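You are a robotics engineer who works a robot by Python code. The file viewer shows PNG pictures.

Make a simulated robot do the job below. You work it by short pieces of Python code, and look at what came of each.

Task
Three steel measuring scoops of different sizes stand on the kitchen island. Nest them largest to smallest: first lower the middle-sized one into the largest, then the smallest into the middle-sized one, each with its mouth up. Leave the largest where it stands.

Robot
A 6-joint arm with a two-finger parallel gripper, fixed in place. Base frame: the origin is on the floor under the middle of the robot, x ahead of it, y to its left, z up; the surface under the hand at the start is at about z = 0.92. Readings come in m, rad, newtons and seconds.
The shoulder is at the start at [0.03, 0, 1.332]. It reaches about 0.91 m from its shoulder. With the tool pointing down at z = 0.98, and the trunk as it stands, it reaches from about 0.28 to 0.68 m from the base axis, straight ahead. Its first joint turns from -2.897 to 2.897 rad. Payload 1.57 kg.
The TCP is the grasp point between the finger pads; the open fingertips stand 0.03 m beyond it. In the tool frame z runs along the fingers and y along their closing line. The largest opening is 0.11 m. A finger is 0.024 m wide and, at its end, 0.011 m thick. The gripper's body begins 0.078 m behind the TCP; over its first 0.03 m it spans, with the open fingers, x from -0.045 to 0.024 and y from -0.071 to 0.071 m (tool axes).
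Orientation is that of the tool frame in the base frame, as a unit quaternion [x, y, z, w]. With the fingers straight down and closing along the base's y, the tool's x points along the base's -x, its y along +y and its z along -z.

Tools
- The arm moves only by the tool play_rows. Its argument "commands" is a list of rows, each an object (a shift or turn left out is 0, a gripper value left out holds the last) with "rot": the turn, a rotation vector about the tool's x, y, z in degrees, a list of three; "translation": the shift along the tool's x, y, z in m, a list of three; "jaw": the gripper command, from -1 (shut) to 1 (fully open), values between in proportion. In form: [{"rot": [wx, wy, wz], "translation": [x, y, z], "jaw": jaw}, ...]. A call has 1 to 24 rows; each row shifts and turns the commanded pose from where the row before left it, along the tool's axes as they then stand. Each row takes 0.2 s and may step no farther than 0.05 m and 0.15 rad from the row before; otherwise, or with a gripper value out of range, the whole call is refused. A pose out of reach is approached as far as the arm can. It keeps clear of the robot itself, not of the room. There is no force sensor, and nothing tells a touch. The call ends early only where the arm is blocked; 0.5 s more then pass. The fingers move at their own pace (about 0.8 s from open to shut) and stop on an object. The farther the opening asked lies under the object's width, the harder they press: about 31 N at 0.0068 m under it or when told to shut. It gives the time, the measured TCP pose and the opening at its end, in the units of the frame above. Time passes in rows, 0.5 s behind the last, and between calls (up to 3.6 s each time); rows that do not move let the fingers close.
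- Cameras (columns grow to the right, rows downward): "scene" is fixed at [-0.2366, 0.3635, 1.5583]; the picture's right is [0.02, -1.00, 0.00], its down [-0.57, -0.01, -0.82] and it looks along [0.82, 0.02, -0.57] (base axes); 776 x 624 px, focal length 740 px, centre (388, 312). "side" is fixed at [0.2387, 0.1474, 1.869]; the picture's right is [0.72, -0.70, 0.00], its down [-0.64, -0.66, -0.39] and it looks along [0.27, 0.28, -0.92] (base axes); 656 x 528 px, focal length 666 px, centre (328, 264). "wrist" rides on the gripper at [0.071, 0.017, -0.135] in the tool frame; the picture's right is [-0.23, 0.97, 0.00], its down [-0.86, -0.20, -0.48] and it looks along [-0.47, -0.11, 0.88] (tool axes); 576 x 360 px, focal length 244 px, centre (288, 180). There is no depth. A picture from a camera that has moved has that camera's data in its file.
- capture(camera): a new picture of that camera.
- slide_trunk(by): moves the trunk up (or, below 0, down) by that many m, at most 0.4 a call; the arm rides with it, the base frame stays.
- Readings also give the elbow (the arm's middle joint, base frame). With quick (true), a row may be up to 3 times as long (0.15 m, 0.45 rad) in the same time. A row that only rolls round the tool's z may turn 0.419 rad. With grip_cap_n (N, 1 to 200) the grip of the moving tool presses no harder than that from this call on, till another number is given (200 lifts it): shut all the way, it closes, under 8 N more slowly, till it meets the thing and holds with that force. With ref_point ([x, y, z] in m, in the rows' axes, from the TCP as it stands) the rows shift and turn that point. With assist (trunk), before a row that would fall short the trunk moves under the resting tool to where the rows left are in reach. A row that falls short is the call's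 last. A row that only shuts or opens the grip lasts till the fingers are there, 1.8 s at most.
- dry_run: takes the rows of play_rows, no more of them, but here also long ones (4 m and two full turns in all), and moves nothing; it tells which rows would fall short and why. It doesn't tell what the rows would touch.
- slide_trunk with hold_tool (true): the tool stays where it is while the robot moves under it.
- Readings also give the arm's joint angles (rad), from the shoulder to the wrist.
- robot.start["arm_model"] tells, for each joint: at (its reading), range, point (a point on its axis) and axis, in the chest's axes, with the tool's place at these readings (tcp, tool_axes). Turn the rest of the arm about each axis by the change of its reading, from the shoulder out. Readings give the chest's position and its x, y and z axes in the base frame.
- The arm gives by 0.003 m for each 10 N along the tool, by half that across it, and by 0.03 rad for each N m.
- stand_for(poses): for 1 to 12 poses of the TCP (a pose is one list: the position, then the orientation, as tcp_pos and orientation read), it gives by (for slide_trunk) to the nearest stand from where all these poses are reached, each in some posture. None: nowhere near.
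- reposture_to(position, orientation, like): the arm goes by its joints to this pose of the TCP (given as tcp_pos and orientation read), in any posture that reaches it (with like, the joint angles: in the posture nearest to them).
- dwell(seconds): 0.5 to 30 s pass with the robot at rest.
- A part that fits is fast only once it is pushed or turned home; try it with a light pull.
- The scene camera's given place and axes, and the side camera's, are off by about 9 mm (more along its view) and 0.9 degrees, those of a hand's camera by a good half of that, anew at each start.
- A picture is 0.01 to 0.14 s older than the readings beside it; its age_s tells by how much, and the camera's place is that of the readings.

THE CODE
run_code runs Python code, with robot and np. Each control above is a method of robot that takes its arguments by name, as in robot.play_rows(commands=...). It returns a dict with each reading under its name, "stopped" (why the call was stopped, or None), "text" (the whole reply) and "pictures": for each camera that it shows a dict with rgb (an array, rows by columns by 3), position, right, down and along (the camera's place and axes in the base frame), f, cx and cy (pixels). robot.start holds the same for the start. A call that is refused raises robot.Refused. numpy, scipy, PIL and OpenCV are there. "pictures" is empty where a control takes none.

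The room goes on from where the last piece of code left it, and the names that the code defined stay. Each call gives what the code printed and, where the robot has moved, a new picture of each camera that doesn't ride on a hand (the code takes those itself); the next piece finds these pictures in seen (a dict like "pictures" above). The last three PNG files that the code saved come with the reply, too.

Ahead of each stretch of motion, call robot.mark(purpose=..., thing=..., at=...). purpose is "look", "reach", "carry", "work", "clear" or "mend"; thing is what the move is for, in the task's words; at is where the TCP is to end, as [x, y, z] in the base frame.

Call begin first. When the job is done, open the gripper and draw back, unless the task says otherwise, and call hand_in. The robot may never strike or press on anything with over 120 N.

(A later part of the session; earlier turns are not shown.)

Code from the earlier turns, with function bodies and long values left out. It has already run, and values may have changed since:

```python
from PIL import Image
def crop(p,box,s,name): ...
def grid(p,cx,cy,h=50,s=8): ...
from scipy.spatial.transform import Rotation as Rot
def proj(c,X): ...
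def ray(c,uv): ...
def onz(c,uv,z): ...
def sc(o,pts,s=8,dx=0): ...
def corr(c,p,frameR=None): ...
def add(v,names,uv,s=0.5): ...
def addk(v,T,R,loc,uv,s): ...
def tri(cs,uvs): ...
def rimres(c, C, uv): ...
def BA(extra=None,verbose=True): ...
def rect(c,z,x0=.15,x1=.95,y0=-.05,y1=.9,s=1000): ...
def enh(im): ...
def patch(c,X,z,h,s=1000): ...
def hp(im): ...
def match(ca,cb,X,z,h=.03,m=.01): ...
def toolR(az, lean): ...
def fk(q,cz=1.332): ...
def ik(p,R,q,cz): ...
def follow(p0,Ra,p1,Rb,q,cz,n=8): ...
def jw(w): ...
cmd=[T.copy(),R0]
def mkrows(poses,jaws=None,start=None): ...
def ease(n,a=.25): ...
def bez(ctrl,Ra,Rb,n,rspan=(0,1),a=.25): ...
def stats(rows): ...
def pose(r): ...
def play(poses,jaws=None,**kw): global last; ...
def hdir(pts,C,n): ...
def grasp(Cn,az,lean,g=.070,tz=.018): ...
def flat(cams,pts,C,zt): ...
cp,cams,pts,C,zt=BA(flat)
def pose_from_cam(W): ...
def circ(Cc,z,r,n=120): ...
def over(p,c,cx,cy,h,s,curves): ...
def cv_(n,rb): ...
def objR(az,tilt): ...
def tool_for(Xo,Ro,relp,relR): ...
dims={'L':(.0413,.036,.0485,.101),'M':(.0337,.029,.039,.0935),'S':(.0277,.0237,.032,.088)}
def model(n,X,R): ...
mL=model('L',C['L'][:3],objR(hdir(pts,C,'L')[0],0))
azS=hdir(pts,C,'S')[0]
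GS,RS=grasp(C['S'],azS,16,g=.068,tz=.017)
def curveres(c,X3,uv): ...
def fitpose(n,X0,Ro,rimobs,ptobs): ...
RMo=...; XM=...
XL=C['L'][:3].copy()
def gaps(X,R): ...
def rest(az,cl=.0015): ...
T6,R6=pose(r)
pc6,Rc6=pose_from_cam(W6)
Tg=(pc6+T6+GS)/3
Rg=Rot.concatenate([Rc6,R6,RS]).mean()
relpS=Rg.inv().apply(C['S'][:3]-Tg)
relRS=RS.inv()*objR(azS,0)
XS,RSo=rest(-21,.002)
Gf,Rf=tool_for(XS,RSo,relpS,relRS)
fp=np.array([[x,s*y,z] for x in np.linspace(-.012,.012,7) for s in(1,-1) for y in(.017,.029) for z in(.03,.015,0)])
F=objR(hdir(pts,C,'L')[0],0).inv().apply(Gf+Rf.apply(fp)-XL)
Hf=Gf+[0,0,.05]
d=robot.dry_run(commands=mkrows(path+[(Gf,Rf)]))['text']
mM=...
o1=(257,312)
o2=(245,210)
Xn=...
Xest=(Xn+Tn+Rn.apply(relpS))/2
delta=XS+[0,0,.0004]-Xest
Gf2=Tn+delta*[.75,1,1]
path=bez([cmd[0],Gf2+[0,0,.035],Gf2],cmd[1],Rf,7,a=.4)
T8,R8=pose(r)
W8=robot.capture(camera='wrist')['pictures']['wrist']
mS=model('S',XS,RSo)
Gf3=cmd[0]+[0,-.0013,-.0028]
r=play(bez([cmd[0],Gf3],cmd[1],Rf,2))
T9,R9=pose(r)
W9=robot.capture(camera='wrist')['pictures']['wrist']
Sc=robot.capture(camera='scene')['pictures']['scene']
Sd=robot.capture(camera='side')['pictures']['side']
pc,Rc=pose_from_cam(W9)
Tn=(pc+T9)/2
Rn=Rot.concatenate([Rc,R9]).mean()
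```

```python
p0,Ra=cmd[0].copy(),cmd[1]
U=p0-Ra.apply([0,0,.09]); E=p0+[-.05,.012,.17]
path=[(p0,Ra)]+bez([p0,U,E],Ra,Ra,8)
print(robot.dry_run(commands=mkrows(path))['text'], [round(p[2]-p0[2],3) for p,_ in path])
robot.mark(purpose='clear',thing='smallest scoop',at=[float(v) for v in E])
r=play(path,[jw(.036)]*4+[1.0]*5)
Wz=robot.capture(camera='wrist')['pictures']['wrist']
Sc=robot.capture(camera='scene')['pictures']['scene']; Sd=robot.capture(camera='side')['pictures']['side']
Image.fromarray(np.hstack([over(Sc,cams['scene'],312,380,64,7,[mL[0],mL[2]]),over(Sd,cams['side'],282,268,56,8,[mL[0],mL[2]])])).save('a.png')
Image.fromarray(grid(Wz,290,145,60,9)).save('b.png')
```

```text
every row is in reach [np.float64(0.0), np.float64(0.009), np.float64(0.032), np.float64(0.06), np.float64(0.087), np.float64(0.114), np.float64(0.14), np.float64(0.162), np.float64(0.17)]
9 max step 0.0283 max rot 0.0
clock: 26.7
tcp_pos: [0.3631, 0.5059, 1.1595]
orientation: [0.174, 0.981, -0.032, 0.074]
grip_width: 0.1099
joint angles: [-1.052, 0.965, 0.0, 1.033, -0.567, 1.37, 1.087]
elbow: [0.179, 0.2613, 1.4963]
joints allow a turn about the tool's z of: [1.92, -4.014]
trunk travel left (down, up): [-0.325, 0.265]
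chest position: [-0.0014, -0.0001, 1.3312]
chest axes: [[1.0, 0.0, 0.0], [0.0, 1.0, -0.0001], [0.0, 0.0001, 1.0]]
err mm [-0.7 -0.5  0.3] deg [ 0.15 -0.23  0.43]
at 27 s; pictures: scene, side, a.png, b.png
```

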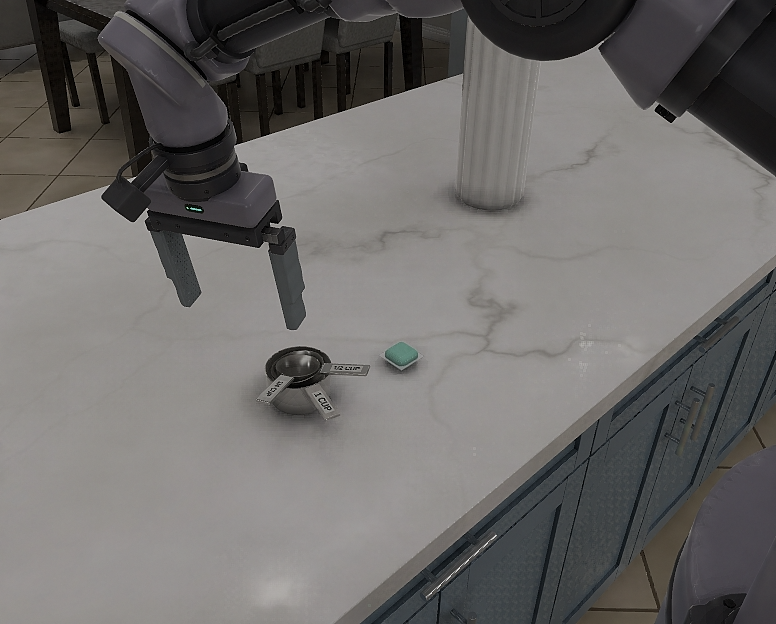

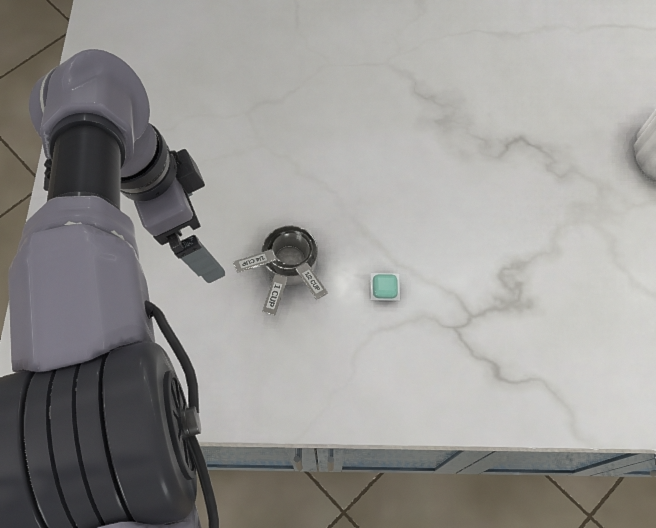

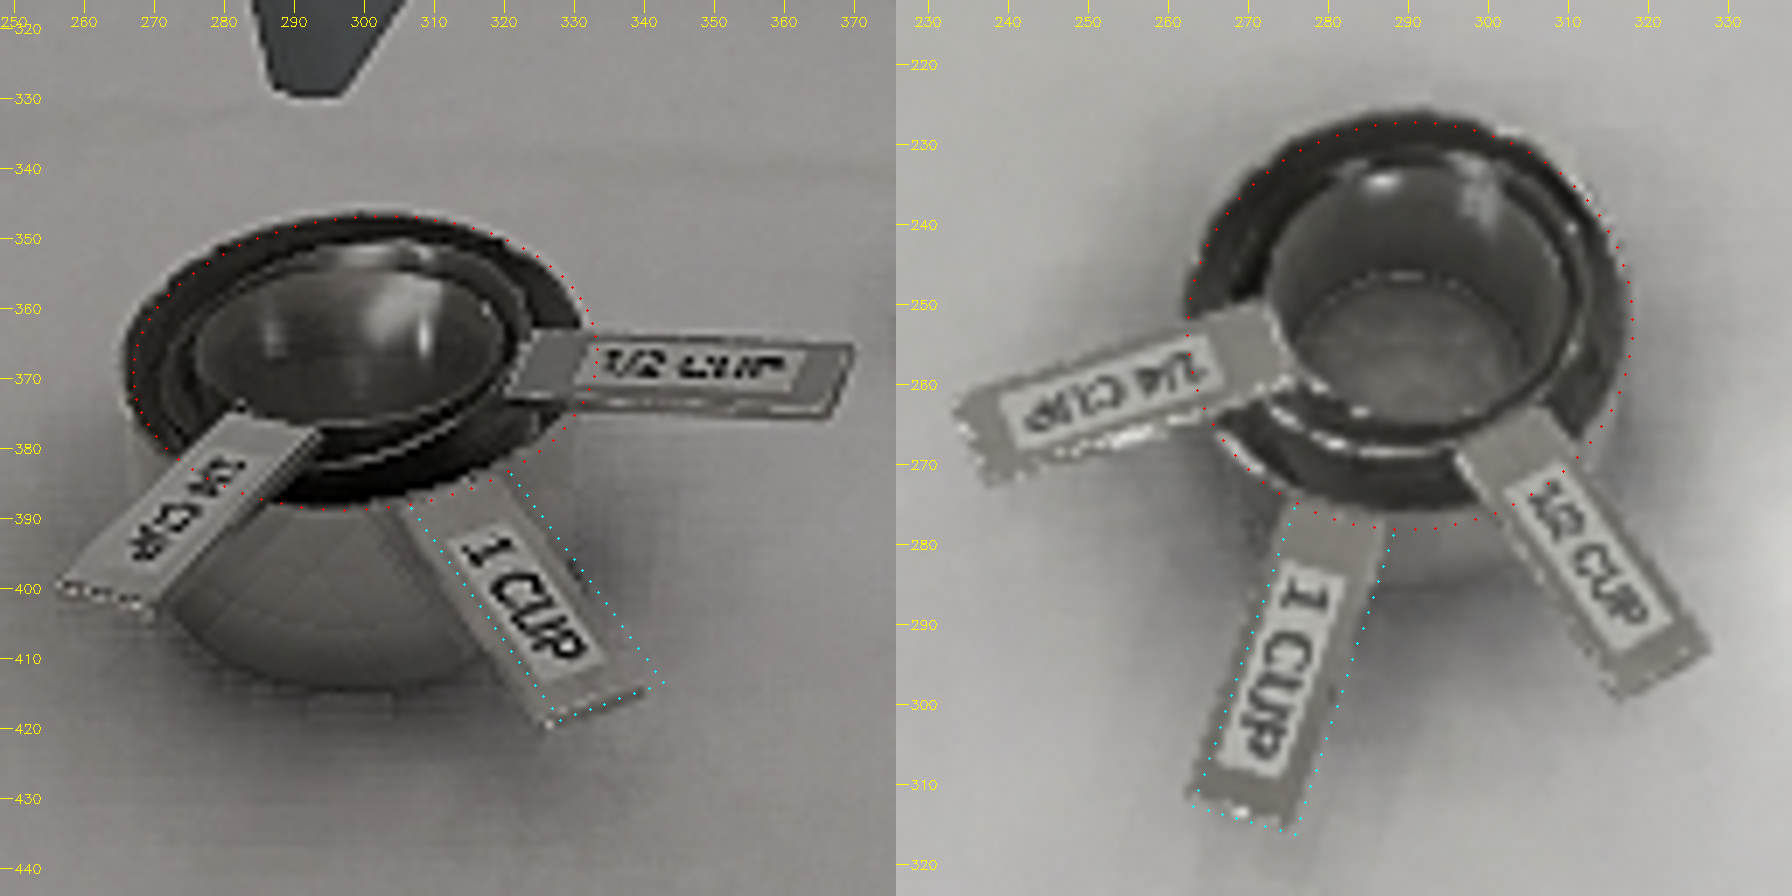

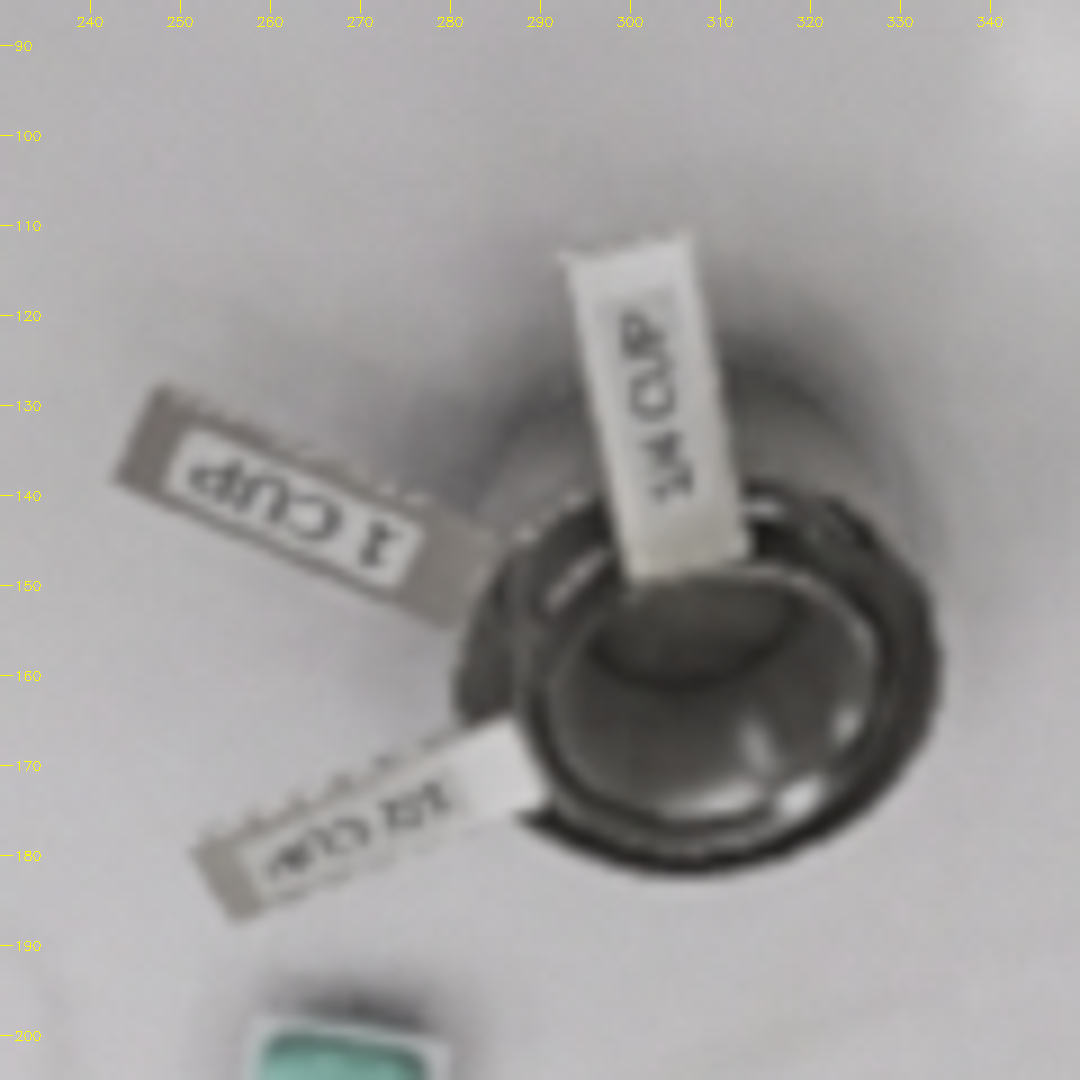

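Request:
hand_in()

```text
Handed in.
```

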